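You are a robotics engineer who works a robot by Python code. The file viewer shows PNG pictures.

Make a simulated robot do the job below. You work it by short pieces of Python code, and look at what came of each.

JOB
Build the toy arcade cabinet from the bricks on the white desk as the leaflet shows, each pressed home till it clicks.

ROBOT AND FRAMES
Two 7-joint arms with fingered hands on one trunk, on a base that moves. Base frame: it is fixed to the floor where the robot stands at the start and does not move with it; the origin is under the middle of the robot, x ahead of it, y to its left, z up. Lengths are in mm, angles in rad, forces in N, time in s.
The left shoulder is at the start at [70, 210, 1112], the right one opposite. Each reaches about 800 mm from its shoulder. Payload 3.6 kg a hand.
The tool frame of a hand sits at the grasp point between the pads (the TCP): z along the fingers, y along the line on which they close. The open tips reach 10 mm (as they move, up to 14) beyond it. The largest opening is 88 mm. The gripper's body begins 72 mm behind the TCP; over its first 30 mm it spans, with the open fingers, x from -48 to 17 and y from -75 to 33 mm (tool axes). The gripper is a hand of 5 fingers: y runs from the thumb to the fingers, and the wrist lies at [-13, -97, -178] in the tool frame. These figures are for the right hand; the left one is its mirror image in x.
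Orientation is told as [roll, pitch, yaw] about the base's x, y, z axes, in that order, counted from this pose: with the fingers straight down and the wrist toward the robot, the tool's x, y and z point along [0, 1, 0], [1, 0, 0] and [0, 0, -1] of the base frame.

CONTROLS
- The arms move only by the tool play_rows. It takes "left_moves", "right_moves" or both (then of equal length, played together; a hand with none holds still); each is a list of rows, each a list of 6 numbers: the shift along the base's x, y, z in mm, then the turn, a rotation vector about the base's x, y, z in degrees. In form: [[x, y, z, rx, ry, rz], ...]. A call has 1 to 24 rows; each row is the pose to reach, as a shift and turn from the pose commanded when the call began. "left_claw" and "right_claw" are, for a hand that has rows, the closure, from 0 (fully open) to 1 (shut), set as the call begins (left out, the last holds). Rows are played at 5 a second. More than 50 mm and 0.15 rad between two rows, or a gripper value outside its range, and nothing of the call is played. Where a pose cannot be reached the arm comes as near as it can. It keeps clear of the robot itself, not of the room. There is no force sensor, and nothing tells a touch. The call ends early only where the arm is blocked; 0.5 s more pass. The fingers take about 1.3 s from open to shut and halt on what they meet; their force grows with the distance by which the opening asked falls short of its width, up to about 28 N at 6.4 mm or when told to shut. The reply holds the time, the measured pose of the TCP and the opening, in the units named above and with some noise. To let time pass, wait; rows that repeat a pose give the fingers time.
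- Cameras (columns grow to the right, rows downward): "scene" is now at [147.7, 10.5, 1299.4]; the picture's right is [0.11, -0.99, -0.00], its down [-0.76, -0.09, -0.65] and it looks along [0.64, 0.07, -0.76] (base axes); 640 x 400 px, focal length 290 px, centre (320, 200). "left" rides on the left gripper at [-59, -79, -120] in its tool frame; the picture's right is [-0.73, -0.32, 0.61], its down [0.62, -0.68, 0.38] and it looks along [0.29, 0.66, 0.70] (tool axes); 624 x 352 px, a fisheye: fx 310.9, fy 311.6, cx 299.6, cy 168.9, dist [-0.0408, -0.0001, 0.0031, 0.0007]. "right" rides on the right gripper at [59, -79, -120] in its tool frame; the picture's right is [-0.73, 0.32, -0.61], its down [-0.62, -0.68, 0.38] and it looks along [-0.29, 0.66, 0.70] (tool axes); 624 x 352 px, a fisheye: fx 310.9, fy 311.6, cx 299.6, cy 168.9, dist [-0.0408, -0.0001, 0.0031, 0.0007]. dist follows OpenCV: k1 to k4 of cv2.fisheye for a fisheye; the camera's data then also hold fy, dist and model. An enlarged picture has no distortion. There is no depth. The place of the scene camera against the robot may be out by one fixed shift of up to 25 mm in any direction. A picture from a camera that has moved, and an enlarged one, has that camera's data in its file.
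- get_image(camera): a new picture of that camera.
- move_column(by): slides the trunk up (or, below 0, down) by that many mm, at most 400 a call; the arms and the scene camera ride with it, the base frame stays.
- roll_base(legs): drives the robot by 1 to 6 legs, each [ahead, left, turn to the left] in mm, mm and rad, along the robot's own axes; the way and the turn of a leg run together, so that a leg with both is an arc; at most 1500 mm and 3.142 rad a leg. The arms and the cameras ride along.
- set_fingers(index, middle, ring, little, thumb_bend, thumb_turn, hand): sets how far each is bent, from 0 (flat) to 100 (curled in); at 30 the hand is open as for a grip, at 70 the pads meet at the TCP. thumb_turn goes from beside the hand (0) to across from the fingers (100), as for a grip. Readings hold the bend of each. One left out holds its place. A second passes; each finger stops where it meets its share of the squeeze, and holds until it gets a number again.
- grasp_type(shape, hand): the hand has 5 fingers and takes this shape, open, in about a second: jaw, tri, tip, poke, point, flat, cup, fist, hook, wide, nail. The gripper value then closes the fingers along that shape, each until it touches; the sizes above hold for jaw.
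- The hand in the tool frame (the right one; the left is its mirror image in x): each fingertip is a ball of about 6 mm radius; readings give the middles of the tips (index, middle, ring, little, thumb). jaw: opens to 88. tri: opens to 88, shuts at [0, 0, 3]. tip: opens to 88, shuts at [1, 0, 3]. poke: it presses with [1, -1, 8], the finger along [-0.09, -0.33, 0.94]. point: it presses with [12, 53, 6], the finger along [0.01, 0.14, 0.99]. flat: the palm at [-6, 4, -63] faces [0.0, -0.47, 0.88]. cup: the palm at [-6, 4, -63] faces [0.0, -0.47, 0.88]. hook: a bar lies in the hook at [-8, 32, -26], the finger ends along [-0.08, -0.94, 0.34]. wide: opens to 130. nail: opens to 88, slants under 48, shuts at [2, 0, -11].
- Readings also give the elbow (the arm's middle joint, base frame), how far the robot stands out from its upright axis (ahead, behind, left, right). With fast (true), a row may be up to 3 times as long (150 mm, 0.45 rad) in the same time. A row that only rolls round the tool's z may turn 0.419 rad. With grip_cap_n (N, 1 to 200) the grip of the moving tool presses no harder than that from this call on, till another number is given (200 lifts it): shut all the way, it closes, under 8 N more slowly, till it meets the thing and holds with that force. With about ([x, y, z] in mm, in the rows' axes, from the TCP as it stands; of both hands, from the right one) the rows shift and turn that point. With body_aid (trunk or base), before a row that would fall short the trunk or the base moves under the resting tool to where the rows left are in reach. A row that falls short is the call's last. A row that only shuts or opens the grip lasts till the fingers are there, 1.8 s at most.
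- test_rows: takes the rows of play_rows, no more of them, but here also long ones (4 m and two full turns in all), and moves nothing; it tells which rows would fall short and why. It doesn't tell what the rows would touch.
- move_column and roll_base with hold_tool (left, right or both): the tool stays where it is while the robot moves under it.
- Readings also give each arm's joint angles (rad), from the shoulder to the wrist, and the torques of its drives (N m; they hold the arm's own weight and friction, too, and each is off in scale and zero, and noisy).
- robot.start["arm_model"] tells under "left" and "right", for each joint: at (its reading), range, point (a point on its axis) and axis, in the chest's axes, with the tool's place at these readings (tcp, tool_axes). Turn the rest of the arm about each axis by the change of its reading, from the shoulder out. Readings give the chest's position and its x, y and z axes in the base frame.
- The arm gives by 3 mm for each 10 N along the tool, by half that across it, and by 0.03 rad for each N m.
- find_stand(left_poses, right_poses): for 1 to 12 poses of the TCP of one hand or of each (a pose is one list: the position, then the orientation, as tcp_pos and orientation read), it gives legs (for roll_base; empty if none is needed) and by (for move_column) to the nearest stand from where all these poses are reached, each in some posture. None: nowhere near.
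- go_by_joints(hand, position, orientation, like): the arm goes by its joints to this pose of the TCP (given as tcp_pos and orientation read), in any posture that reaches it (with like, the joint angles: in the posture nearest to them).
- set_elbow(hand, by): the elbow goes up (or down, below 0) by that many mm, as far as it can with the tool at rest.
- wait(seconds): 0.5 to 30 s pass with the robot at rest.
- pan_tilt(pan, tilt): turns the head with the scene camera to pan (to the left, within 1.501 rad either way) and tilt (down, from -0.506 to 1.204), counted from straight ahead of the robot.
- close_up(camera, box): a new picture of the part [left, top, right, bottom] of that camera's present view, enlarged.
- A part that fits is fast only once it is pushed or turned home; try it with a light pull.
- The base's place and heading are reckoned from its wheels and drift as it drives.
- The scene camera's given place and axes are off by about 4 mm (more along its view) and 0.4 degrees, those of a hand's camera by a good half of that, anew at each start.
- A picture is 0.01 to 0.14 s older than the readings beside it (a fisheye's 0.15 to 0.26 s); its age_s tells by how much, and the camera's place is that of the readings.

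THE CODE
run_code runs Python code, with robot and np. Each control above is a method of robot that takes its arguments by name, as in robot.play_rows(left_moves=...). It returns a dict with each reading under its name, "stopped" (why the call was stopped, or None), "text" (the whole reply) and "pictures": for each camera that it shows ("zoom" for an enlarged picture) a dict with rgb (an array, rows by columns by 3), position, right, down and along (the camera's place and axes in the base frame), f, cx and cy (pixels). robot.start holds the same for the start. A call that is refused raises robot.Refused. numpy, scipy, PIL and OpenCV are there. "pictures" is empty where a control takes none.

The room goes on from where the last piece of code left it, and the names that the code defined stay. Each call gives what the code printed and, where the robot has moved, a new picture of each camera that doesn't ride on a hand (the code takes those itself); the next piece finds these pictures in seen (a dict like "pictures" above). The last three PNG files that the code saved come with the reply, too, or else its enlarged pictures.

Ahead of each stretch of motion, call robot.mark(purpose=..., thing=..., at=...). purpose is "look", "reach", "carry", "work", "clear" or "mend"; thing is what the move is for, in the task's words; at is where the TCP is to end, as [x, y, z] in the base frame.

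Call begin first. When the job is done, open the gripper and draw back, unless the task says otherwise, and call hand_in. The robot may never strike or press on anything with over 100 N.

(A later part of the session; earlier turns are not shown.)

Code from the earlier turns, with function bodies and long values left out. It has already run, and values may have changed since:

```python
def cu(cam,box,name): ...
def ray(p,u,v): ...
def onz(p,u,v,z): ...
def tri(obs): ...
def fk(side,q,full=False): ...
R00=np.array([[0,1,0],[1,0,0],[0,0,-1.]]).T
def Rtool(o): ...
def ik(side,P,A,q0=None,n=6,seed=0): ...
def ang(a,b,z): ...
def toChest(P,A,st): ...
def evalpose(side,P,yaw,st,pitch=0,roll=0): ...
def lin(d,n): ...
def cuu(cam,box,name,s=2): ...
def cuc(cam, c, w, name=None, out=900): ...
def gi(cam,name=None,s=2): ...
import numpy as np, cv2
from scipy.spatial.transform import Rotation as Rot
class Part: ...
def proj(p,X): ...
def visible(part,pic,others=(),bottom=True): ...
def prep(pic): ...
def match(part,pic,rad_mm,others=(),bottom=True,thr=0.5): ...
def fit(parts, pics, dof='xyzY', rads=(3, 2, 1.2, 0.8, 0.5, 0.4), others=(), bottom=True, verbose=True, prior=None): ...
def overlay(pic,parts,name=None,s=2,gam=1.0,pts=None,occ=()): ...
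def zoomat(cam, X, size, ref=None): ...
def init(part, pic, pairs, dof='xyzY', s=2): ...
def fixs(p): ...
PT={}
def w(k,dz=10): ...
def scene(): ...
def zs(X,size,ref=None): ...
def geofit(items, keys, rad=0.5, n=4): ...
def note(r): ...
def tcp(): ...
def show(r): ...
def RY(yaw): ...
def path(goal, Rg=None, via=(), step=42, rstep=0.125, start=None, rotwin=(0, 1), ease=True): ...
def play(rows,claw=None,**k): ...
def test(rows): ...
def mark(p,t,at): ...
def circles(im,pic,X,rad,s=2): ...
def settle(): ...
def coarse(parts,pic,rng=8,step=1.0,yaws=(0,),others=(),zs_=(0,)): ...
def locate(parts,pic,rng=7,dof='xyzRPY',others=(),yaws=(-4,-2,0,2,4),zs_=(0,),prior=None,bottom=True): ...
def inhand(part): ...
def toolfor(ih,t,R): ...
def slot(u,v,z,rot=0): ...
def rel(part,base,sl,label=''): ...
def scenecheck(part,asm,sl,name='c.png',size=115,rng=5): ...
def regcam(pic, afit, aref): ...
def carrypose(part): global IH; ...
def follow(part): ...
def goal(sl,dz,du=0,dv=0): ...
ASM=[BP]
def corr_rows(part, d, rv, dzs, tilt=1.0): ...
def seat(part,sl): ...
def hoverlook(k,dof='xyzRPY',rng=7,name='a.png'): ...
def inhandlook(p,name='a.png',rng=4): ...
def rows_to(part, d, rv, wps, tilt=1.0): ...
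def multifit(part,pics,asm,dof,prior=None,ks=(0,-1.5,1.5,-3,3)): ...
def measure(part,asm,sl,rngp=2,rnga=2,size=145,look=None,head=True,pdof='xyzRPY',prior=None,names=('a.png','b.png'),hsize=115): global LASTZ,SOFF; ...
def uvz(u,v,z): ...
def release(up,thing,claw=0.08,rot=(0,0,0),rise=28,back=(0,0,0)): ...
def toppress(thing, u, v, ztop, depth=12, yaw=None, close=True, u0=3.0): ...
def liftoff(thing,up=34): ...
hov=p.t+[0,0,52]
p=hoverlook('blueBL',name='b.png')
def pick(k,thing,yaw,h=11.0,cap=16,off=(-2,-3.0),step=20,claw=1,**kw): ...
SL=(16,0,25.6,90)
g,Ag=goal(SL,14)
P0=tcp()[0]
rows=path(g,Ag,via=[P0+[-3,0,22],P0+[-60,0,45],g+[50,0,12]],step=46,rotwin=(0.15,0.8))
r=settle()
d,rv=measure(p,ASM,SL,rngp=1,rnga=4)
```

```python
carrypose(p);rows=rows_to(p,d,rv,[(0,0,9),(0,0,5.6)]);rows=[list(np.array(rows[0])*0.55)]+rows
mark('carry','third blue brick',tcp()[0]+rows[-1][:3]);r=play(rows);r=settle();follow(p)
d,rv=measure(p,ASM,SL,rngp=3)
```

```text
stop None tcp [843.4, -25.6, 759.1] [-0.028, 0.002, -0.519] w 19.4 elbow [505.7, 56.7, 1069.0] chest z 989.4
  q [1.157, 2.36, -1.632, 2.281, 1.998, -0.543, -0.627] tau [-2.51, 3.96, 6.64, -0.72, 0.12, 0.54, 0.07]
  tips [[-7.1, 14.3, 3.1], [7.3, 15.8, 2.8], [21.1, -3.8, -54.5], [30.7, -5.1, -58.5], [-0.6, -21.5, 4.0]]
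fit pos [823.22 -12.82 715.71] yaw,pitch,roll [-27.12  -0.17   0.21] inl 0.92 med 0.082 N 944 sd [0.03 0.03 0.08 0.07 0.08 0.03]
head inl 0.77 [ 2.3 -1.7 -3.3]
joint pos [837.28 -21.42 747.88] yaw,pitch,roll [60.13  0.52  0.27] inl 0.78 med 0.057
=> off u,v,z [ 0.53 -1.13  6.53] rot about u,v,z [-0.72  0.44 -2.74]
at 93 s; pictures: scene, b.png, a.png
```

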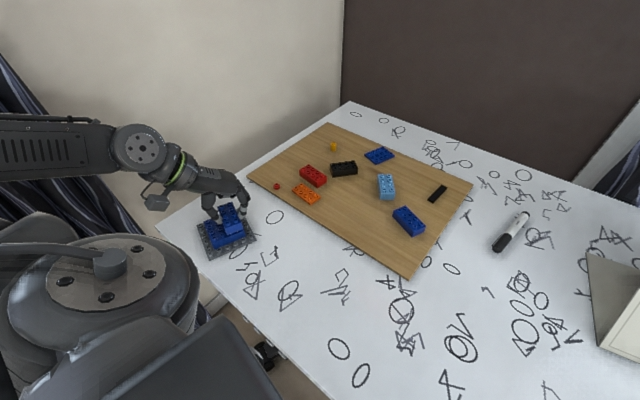

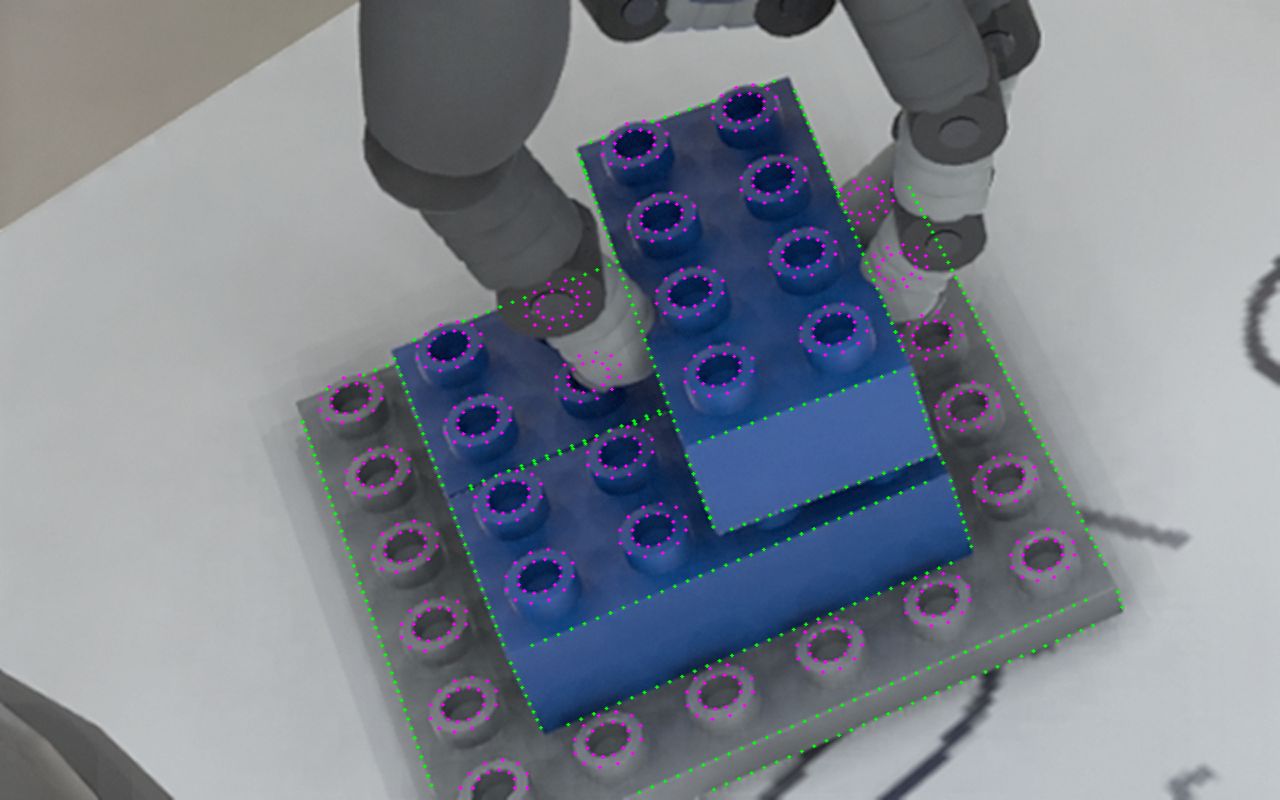

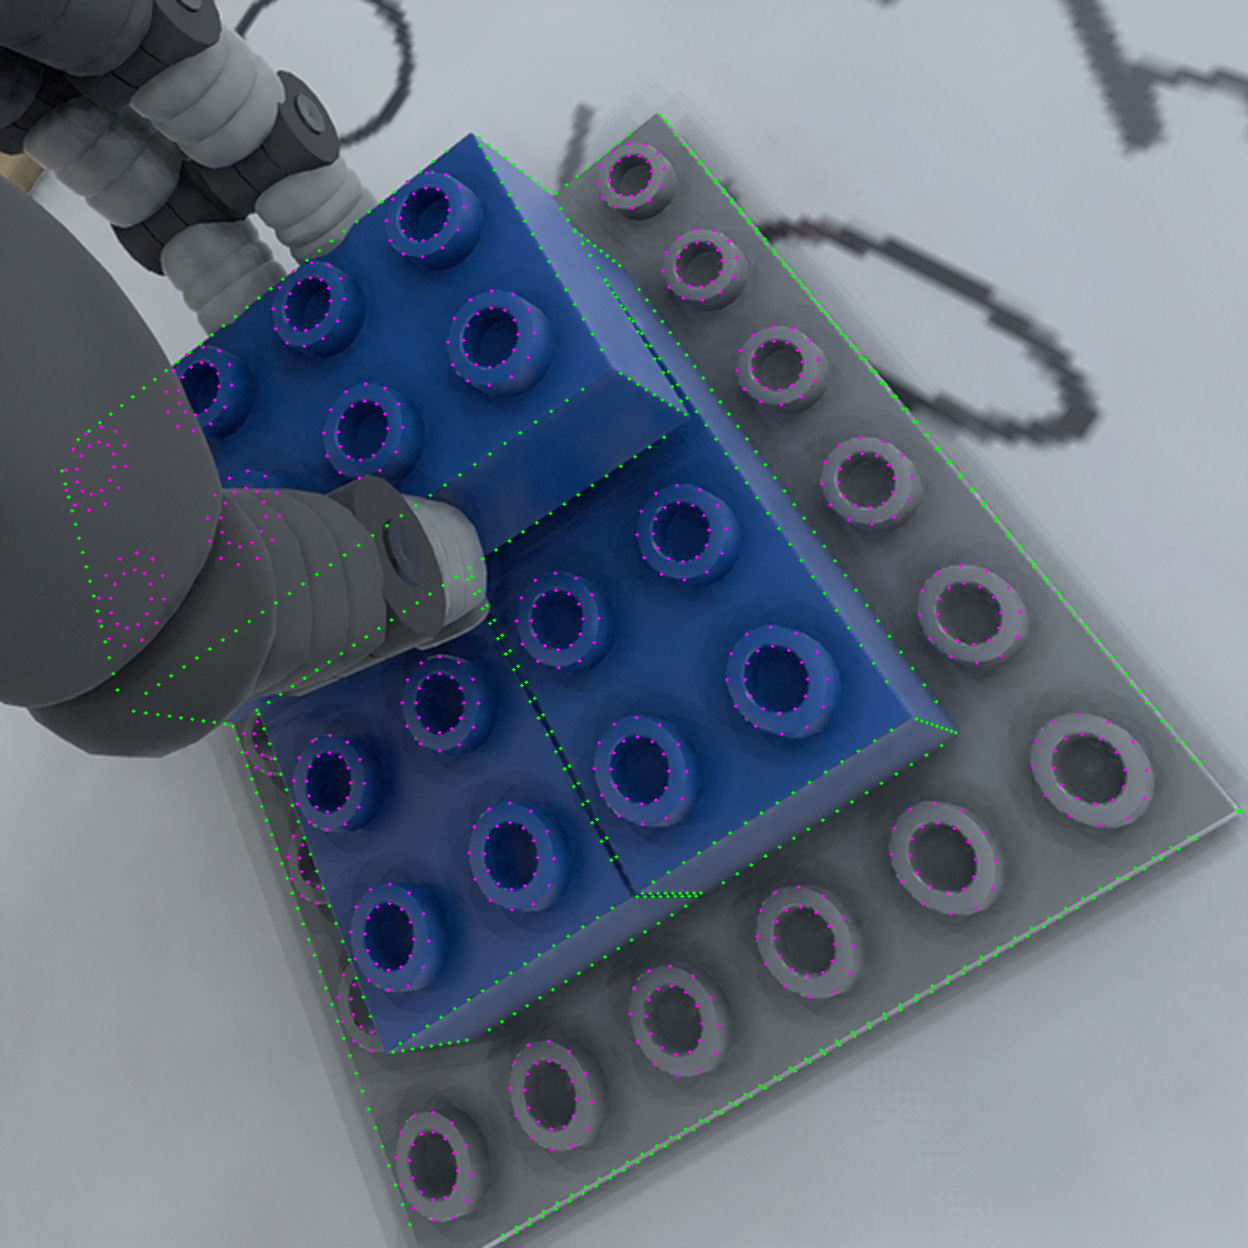

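```python
carrypose(p);rows=rows_to(p,d,rv,[(0,0,5.8),(0,0,4.4),(0,0,2.8),(0,0,1.6)])
mark('work','third blue brick',tcp()[0]+rows[-1][:3]);r=play(rows);r=settle();follow(p)
d,rv=measure(p,ASM,SL,rngp=3)
```

```text
stop None tcp [842.0, -23.6, 756.2] [-0.02, -0.009, -0.471] w 19.4 elbow [505.9, 57.1, 1070.9] chest z 989.4
  q [1.131, 2.37, -1.648, 2.302, 1.957, -0.473, -0.569] tau [-2.61, 3.39, 5.68, -0.76, 0.15, 0.43, 0.07]
  tips [[-7.1, 14.3, 3.1], [7.3, 15.8, 2.8], [21.1, -3.8, -54.5], [30.7, -5.1, -58.5], [-0.4, -22.6, 2.9]]
fit pos [822.16 -12.8  714.3 ] yaw,pitch,roll [-27.37  -0.17   0.13] inl 0.92 med 0.073 N 917 sd [0.03 0.03 0.08 0.07 0.08 0.03]
head inl 0.77 [ 3.  -2.2 -1.7]
joint pos [836.09 -20.24 743.49] yaw,pitch,roll [62.65 -0.21 -0.27] inl 0.78 med 0.059
=> off u,v,z [-0.12 -0.14  3.54] rot about u,v,z [ 0.08 -0.1   0.02]
at 94 s; pictures: scene, b.png, a.png
```

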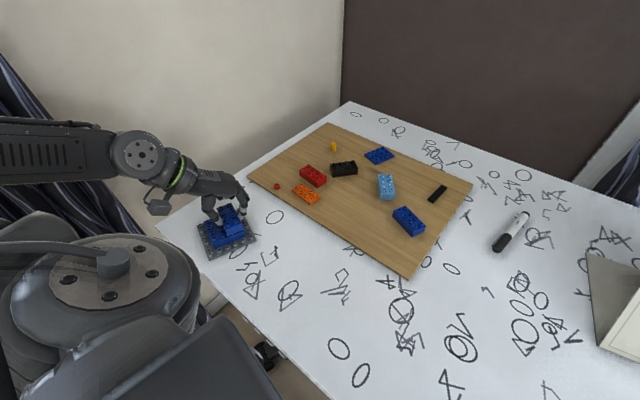

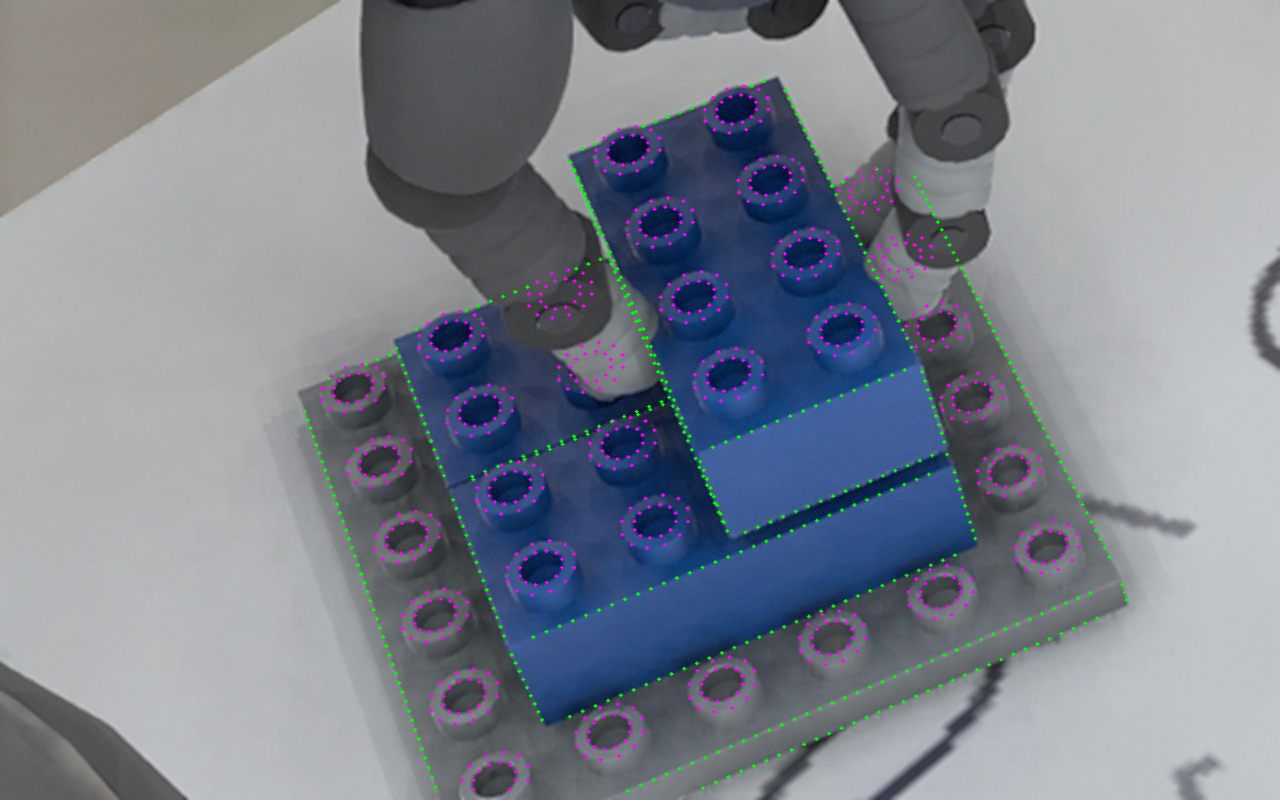

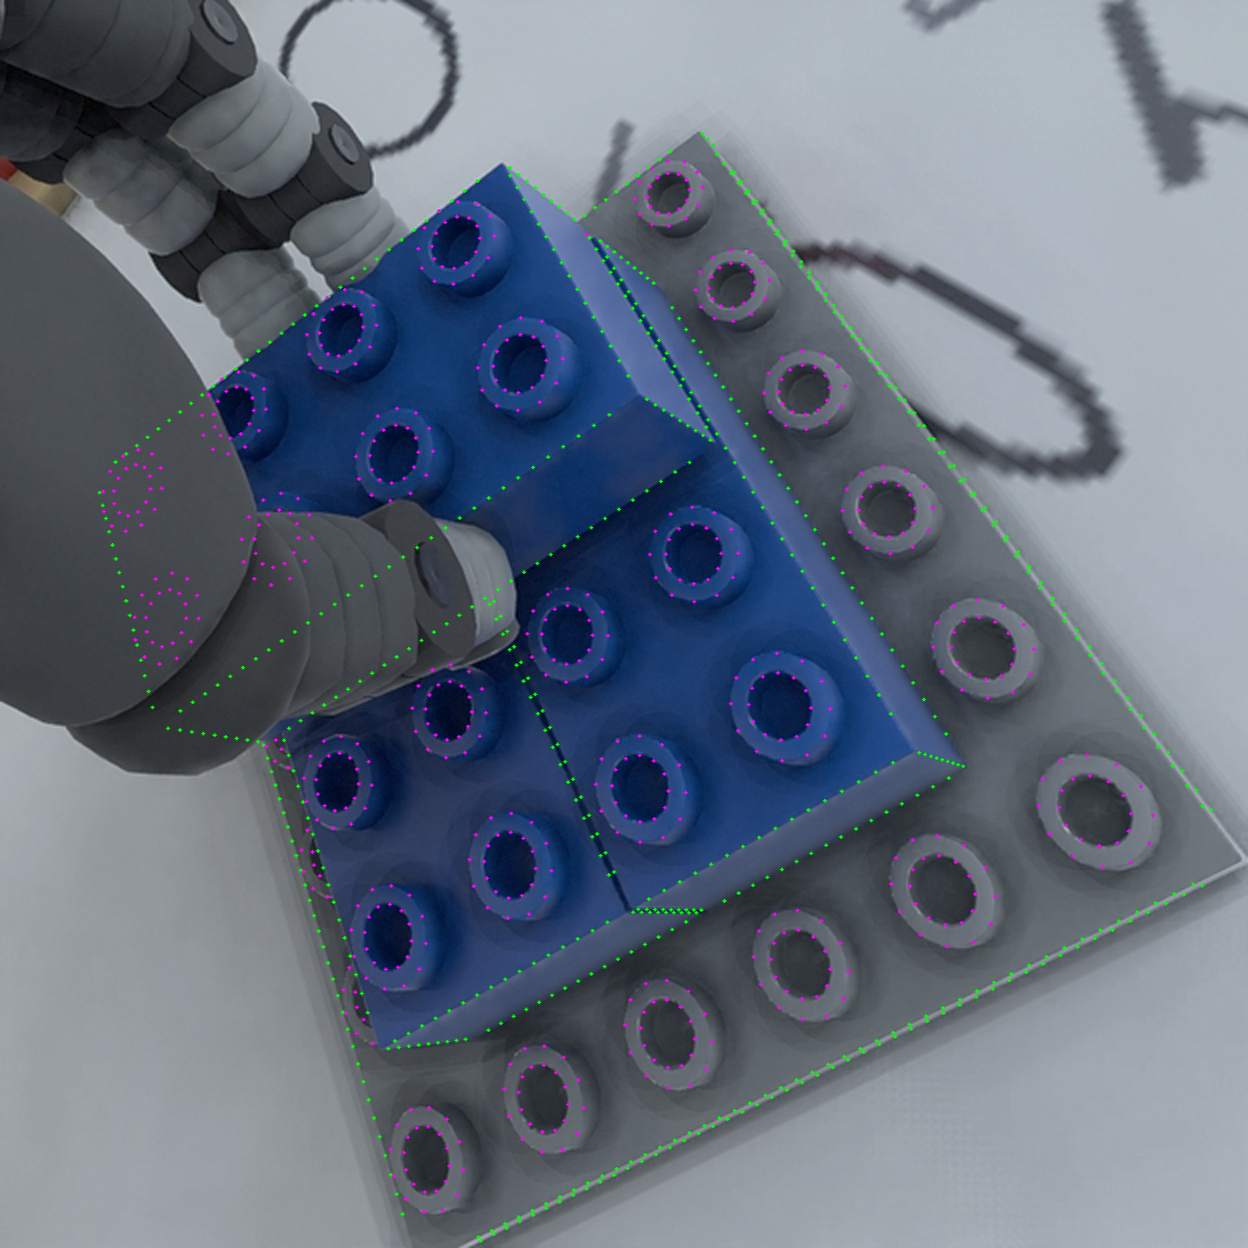

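```python
carrypose(p);mark('work','third blue brick',tcp()[0]+[0,0,-4.5]);Z0=tcp()[0][2]-2.0
r=play([[0,0,-z,0,0,0] for z in (2.5,6,9.5,12.5,15)]);r=settle();show(r);print('give',tcp()[0][2]-(Z0-15))
p.t,p.R=slot(SL[0],SL[1],SL[2]+0.5,SL[3])
d,rv=measure(p,ASM,SL)
```

```text
stop None tcp [842.7, -26.6, 749.9] [-0.015, -0.012, -0.473] w 21.2 elbow [511.6, 57.7, 1070.4] chest z 989.5
  q [1.121, 2.347, -1.669, 2.295, 1.934, -0.44, -0.56] tau [-4.97, 1.2, -0.71, -1.76, -0.69, -0.94, -0.14]
  tips [[-6.9, 14.2, 2.8], [10.9, 14.4, 0.7], [21.1, -3.8, -54.5], [30.7, -5.1, -58.5], [0.7, -23.7, 1.6]]
stop None tcp [842.8, -26.6, 749.7] [-0.015, -0.012, -0.473] w 21.2 elbow [511.6, 57.7, 1070.4] chest z 989.5
  q [1.121, 2.347, -1.67, 2.293, 1.934, -0.442, -0.56] tau [-5.46, 1.3, -0.02, -2.1, -0.73, -0.83, -0.12]
  tips [[-8.1, 13.0, 2.0], [10.9, 14.4, 0.7], [21.1, -3.8, -54.5], [30.7, -5.1, -58.5], [0.7, -23.7, 1.6]]
give 10.700000000000045
fit pos [822.92 -14.05 714.57] yaw,pitch,roll [-27.38  -0.15   0.21] inl 0.91 med 0.075 N 899 sd [0.03 0.03 0.07 0.06 0.08 0.03]
head inl 0.75 [ 2.1 -1.2 -1.8]
joint pos [836.92 -21.46 741.77] yaw,pitch,roll [62.69 -2.96  0.11] inl 0.75 med 0.059
=> off u,v,z [-0.08 -0.04  1.56] rot about u,v,z [2.75 0.27 0.07]
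at 96 s; pictures: scene, b.png, a.png
```

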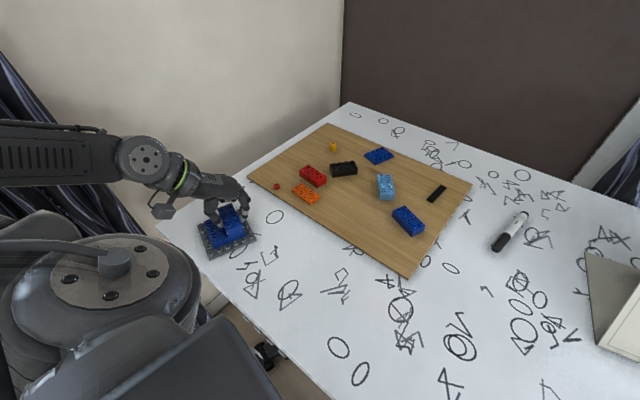

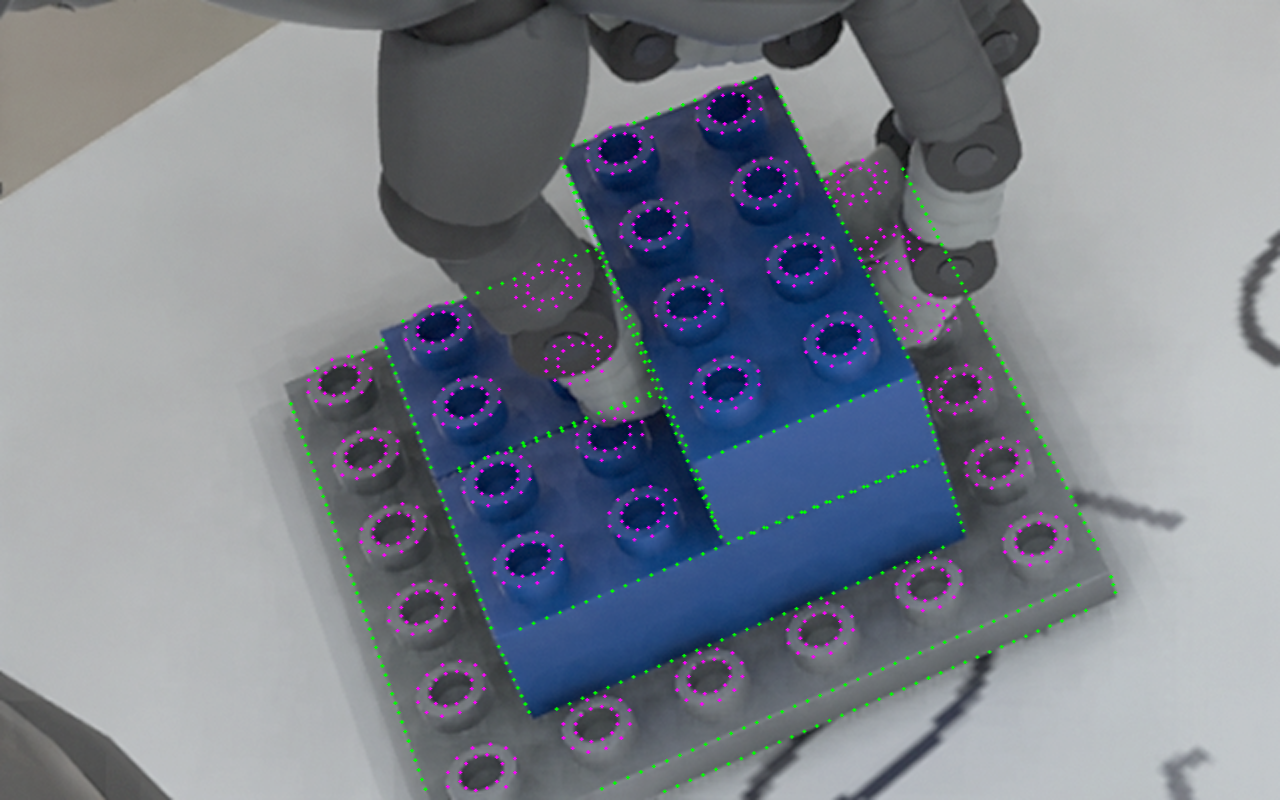

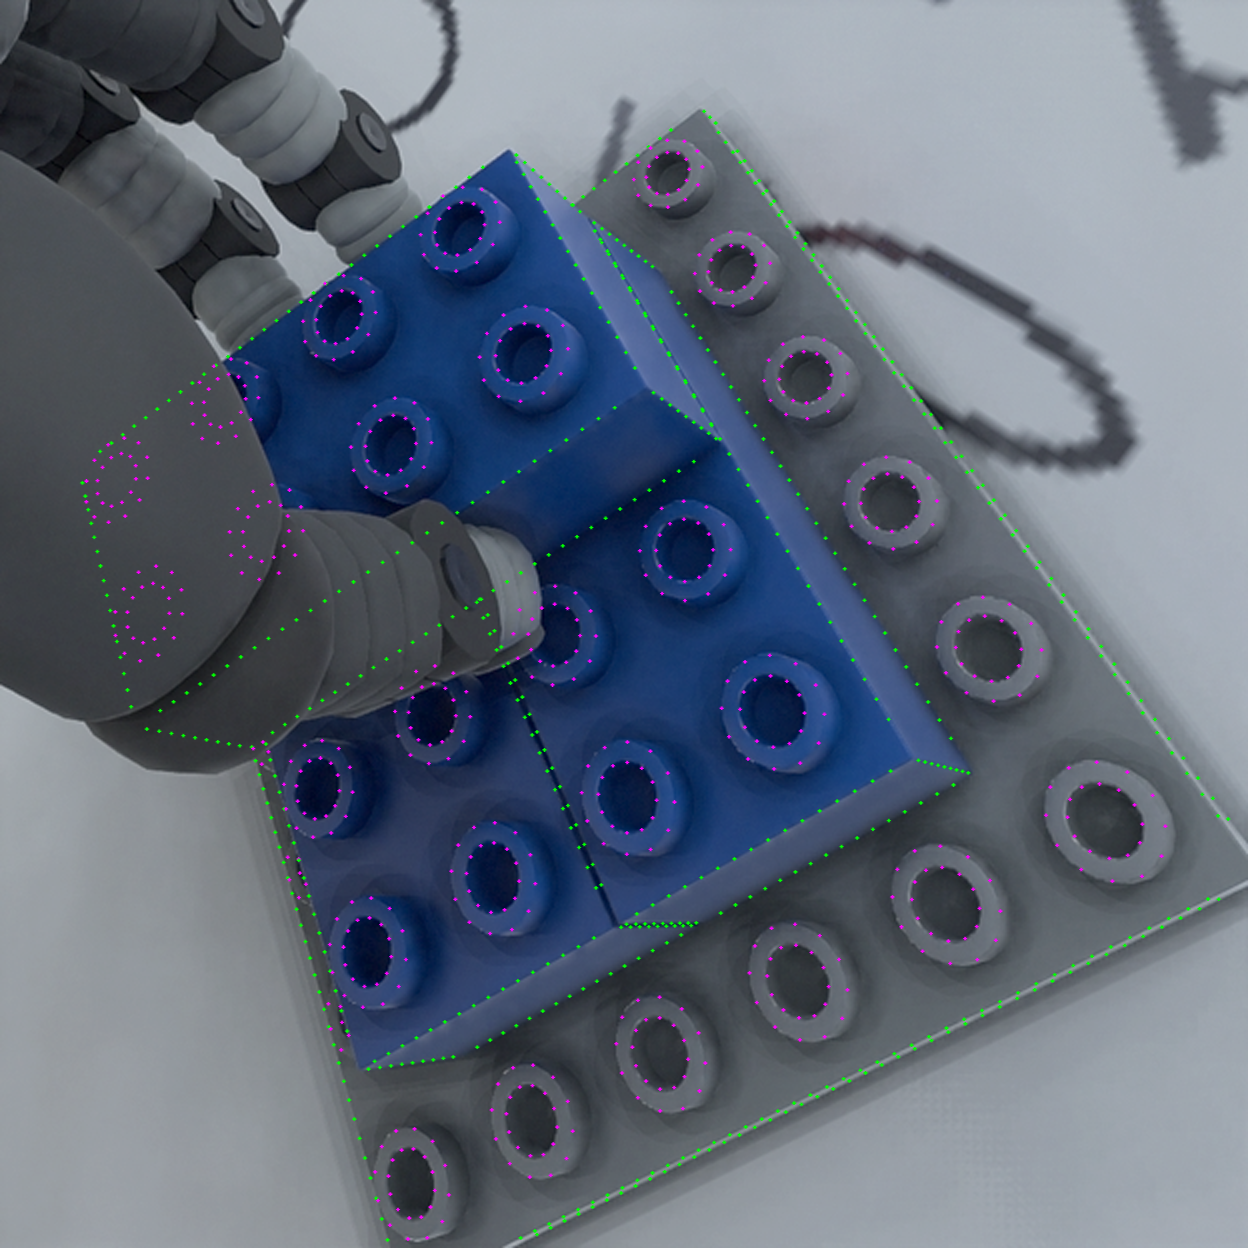

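```python
r=release(10.7,'third blue brick',claw=0.45,rise=29)
d,rv=measure(p,ASM,SL,rngp=3,rnga=3,names=('c.png','c.png'))
r=toppress('third blue brick',16,9,44.8,depth=11.5)
p.t,p.R=slot(SL[0],SL[1],SL[2]+0.1,SL[3])
d,rv=measure(p,ASM,SL,rngp=2)
```

```text
stop None tcp [842.8, -24.7, 750.5] [-0.02, -0.01, -0.472] w 20.8 elbow [509.6, 58.4, 1072.3] chest z 989.1
  q [1.126, 2.358, -1.658, 2.297, 1.944, -0.456, -0.564] tau [-1.84, 4.86, 6.19, -0.78, 0.17, 0.53, -0.02]
  tips [[-7.5, 13.9, 3.0], [10.5, 14.1, 1.7], [21.1, -3.8, -54.5], [30.7, -5.1, -58.5], [0.5, -23.4, 2.7]]
stop None tcp [842.5, -26.4, 780.3] [-0.02, -0.01, -0.472] w 47.9 elbow [495.5, 52.3, 1075.1] chest z 989.5
  q [1.134, 2.407, -1.562, 2.318, 1.997, -0.541, -0.552] tau [-1.74, 4.46, 6.73, -0.8, 0.27, 0.41, -0.06]
  tips [[-8.5, 28.8, 3.4], [7.7, 29.7, 3.3], [20.9, -5.4, -46.4], [31.4, -5.9, -52.0], [0.3, -31.6, 1.6]]
fit pos [824.36 -11.74 715.54] yaw,pitch,roll [-2.521e+01 -2.800e-01  2.000e-02] inl 0.92 med 0.075 N 945 sd [0.03 0.03 0.09 0.07 0.08 0.03]
head inl 0.84 [ 1.3 -2.2 -3. ]
joint pos [838.64 -18.52 742.71] yaw,pitch,roll [64.88 -2.67 -0.11] inl 0.85 med 0.053
=> off u,v,z [-0.06 -0.04  1.5 ] rot about u,v,z [2.65 0.18 0.08]
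stop None tcp [842.6, -26.2, 780.2] [-0.02, -0.012, -0.472] w 0.0 elbow [495.5, 52.3, 1075.1] chest z 989.5
  q [1.136, 2.407, -1.564, 2.318, 1.997, -0.543, -0.553] tau [-1.86, 3.94, 6.55, -1.64, 0.17, 0.46, 0.05]
  tips [[-8.7, 1.0, 2.8], [7.0, -0.2, 2.8], [21.3, -4.8, -48.0], [29.7, -7.0, -53.4], [0.6, -0.7, 1.5]]
stop None tcp [847.4, -10.3, 763.2] [0.006, -0.007, -0.439] w 0.0 elbow [506.0, 56.9, 1076.1] chest z 989.1
  q [1.121, 2.374, -1.623, 2.274, 1.948, -0.475, -0.546] tau [-6.61, 1.88, -1.98, -0.12, -0.57, -2.21, -0.17]
  tips [[-7.3, -2.1, 2.4], [8.5, -1.5, 1.7], [20.7, -4.0, -55.4], [31.3, -5.1, -57.9], [-0.4, 0.3, -0.4]]
stop None tcp [847.4, -10.4, 763.2] [0.006, -0.007, -0.439] w 0.0 elbow [502.1, 56.1, 1076.2] chest z 988.9
  q [1.121, 2.374, -1.623, 2.274, 1.95, -0.476, -0.546] tau [-6.54, 2.2, -1.62, 0.27, -0.62, -2.15, -0.11]
  tips [[-5.9, -2.1, 1.6], [8.5, -1.5, 1.7], [20.7, -4.0, -55.4], [31.3, -5.1, -57.9], [-0.4, 0.3, -0.4]]
give 10.100000000000136
fit pos [823.18 -12.21 714.47] yaw,pitch,roll [-25.22  -0.25   0.09] inl 0.89 med 0.078 N 926 sd [0.03 0.03 0.08 0.07 0.08 0.03]
head inl 0.86 [ 2.4 -1.8 -1.8]
joint pos [837.5  -19.09 740.03] yaw,pitch,roll [64.77  0.07 -0.11] inl 0.80 med 0.074
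=> off u,v,z [-0.01 -0.08 -0.1 ] rot about u,v,z [-0.17  0.14 -0.01]
at 104 s; pictures: scene, c.png, b.png, a.png
```

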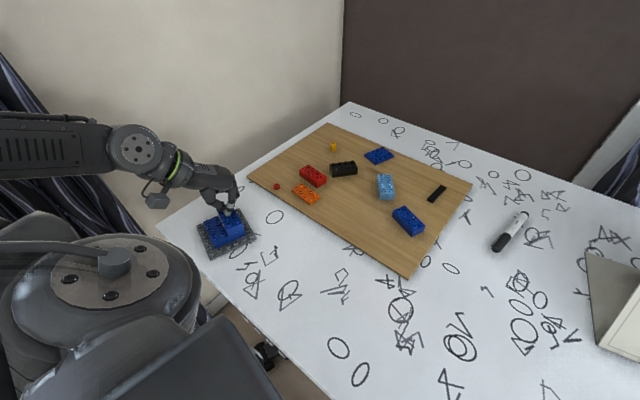

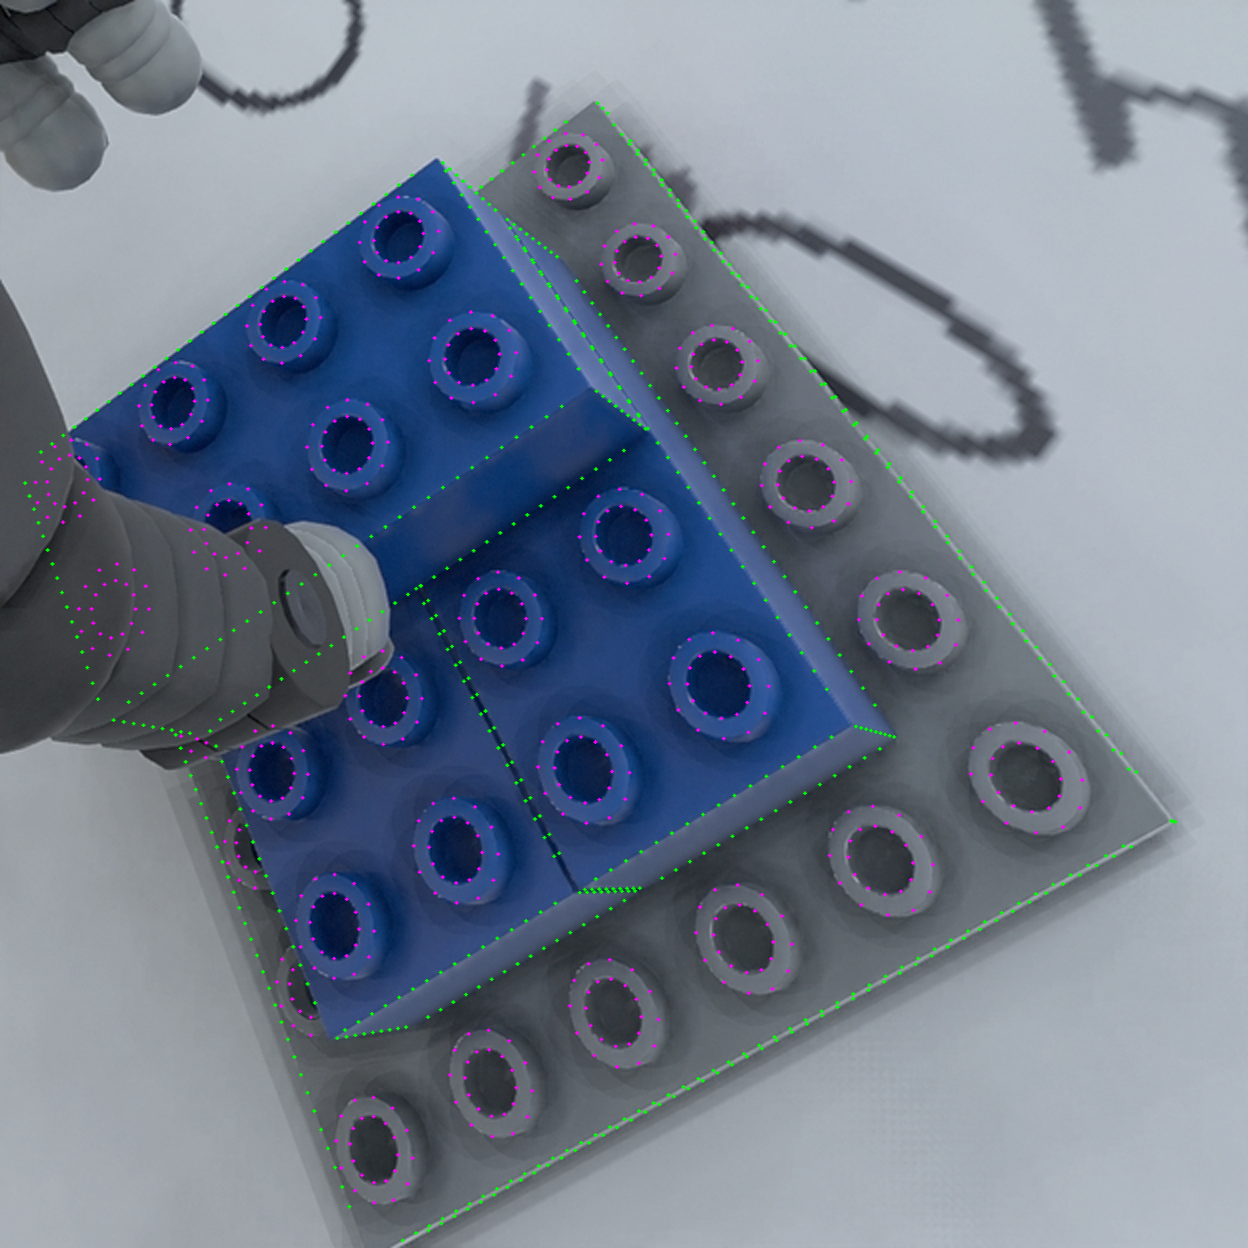

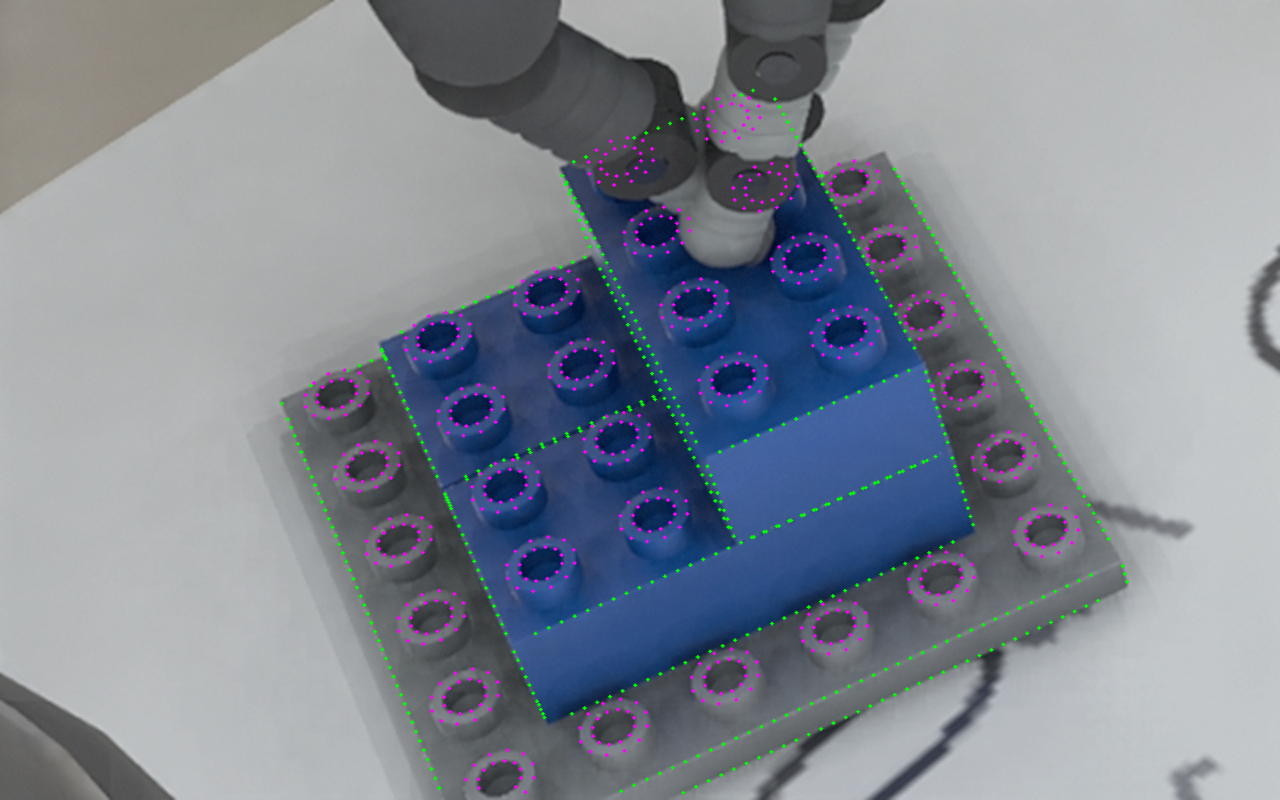

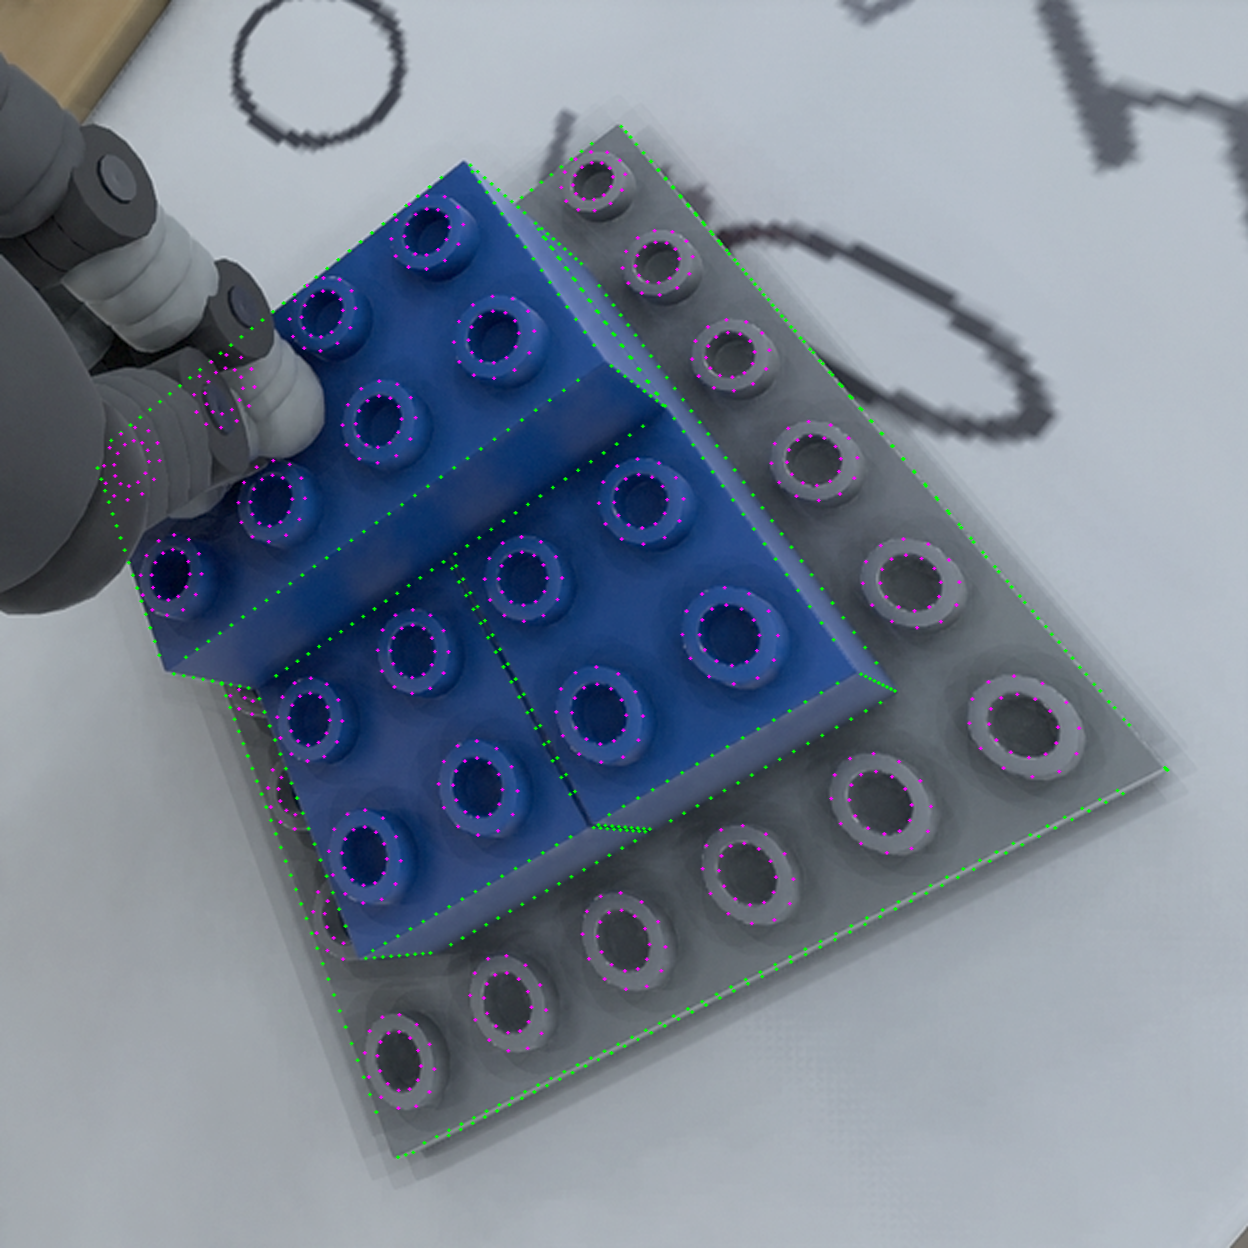

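```python
def liftoff(thing,up=34,fw=2.5):
    mark('clear',thing,tcp()[0]+[0,0,up-12]);y=tcp()[1][:,1]*[1,1,0]
    return play([list(y*fw*f+[0,0,z])+[0,0,0] for f,z in ((0.7,7),(1,18),(1,up))])
r=liftoff('third blue brick')
d,rv=measure(p,ASM,SL,rngp=3,rnga=3,names=('c.png','c.png'))
seat(p,SL)
p=PT['blueR'];print(p)
hov=p.t+[0,0,52];rows=path(hov,RY(p.ypr[0]-180),via=[tcp()[0]+[40,-15,8]],step=46,rstep=0.14);print(len(rows));test(rows)
```

```text
stop None tcp [849.3, -9.8, 787.9] [0.0, 0.0, -0.441] w 0.0 elbow [495.8, 53.3, 1081.5] chest z 989.0
  q [1.122, 2.409, -1.527, 2.286, 1.995, -0.56, -0.529] tau [-1.91, 4.37, 6.77, -1.48, 0.21, 0.47, 0.05]
  tips [[-6.6, -1.1, 2.1], [8.5, -1.5, 1.7], [20.7, -4.0, -55.4], [31.3, -5.1, -57.9], [-0.4, 0.3, -0.4]]
fit pos [826.17 -12.04 714.84] yaw,pitch,roll [-25.48  -0.25   0.2 ] inl 0.94 med 0.086 N 937 sd [0.03 0.03 0.1  0.08 0.09 0.03]
head inl 0.87 [ 0.7 -2.6 -2.2]
joint pos [840.38 -18.99 740.49] yaw,pitch,roll [ 6.454e+01  1.000e-02 -2.000e-02] inl 0.90 med 0.056
=> off u,v,z [-0.07 -0.07 -0.02] rot about u,v,z [-0.2   0.24  0.02]
pos [1038.87 -316.27  724.7 ] yaw,pitch,roll [60.89  0.    0.  ]
14
every row is in reach
left fingertips at the last pose, as now bent (base frame): [[1032.0, -314.0, 774.0], [1045.0, -321.0, 774.0], [1058.0, -325.0, 831.0], [1067.0, -329.0, 835.0], [1037.0, -319.0, 776.0]]
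at 105 s; pictures: scene, c.png
```

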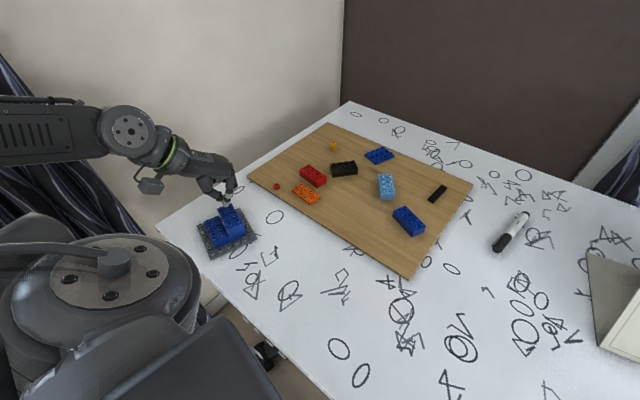

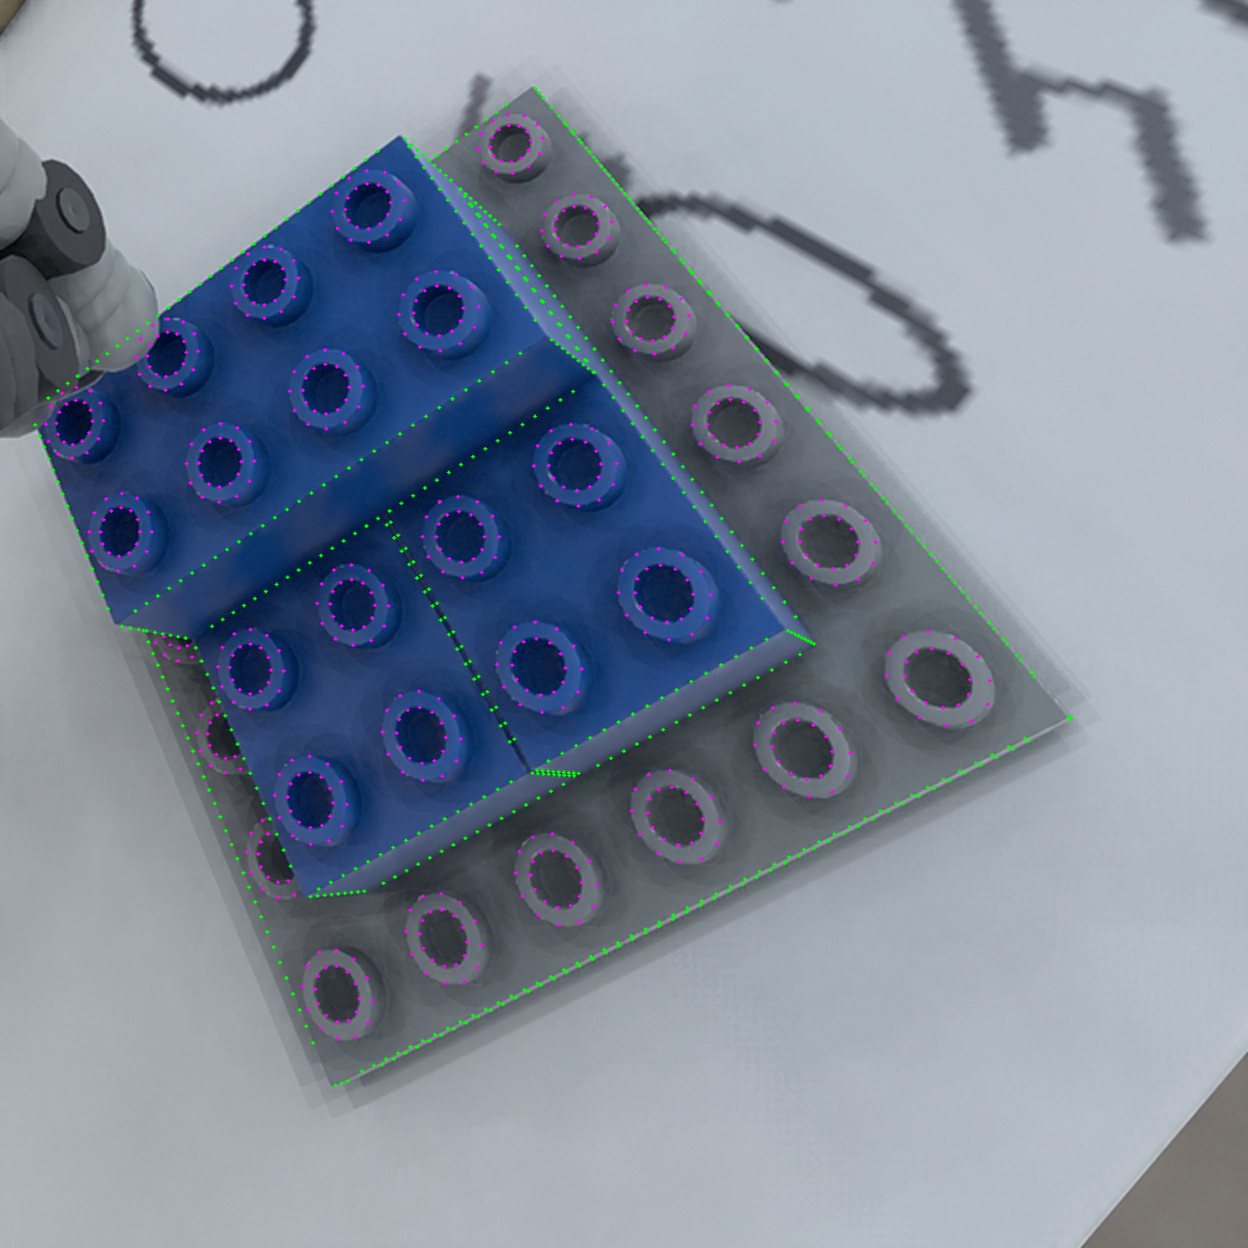

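```python
mark('reach','fourth blue brick',hov)
r=play(rows,claw=0);p=hoverlook('blueR',name='b.png',rng=9)
```

```text
stop None tcp [1037.1, -316.5, 775.9] [0.004, -0.003, -2.076] w 87.5 elbow [867.5, -49.0, 971.1] chest z 990.0
  q [1.457, 0.96, -1.518, 1.489, 2.14, -1.351, -1.36] tau [13.32, 1.28, 7.74, 0.1, 0.54, 0.21, 0.08]
  tips [[-8.4, 49.1, 1.9], [8.3, 49.6, 3.0], [21.4, -5.8, -46.7], [31.0, -7.7, -52.1], [0.3, -50.9, 1.1]]
fit pos [1042.32 -310.55  723.74] yaw,pitch,roll [ 6.095e+01 -4.000e-02 -1.400e-01] inl 0.92 med 0.054 N 363 sd [0.04 0.14 0.22 0.2  0.2  0.1 ]
at 109 s; pictures: scene, b.png
```

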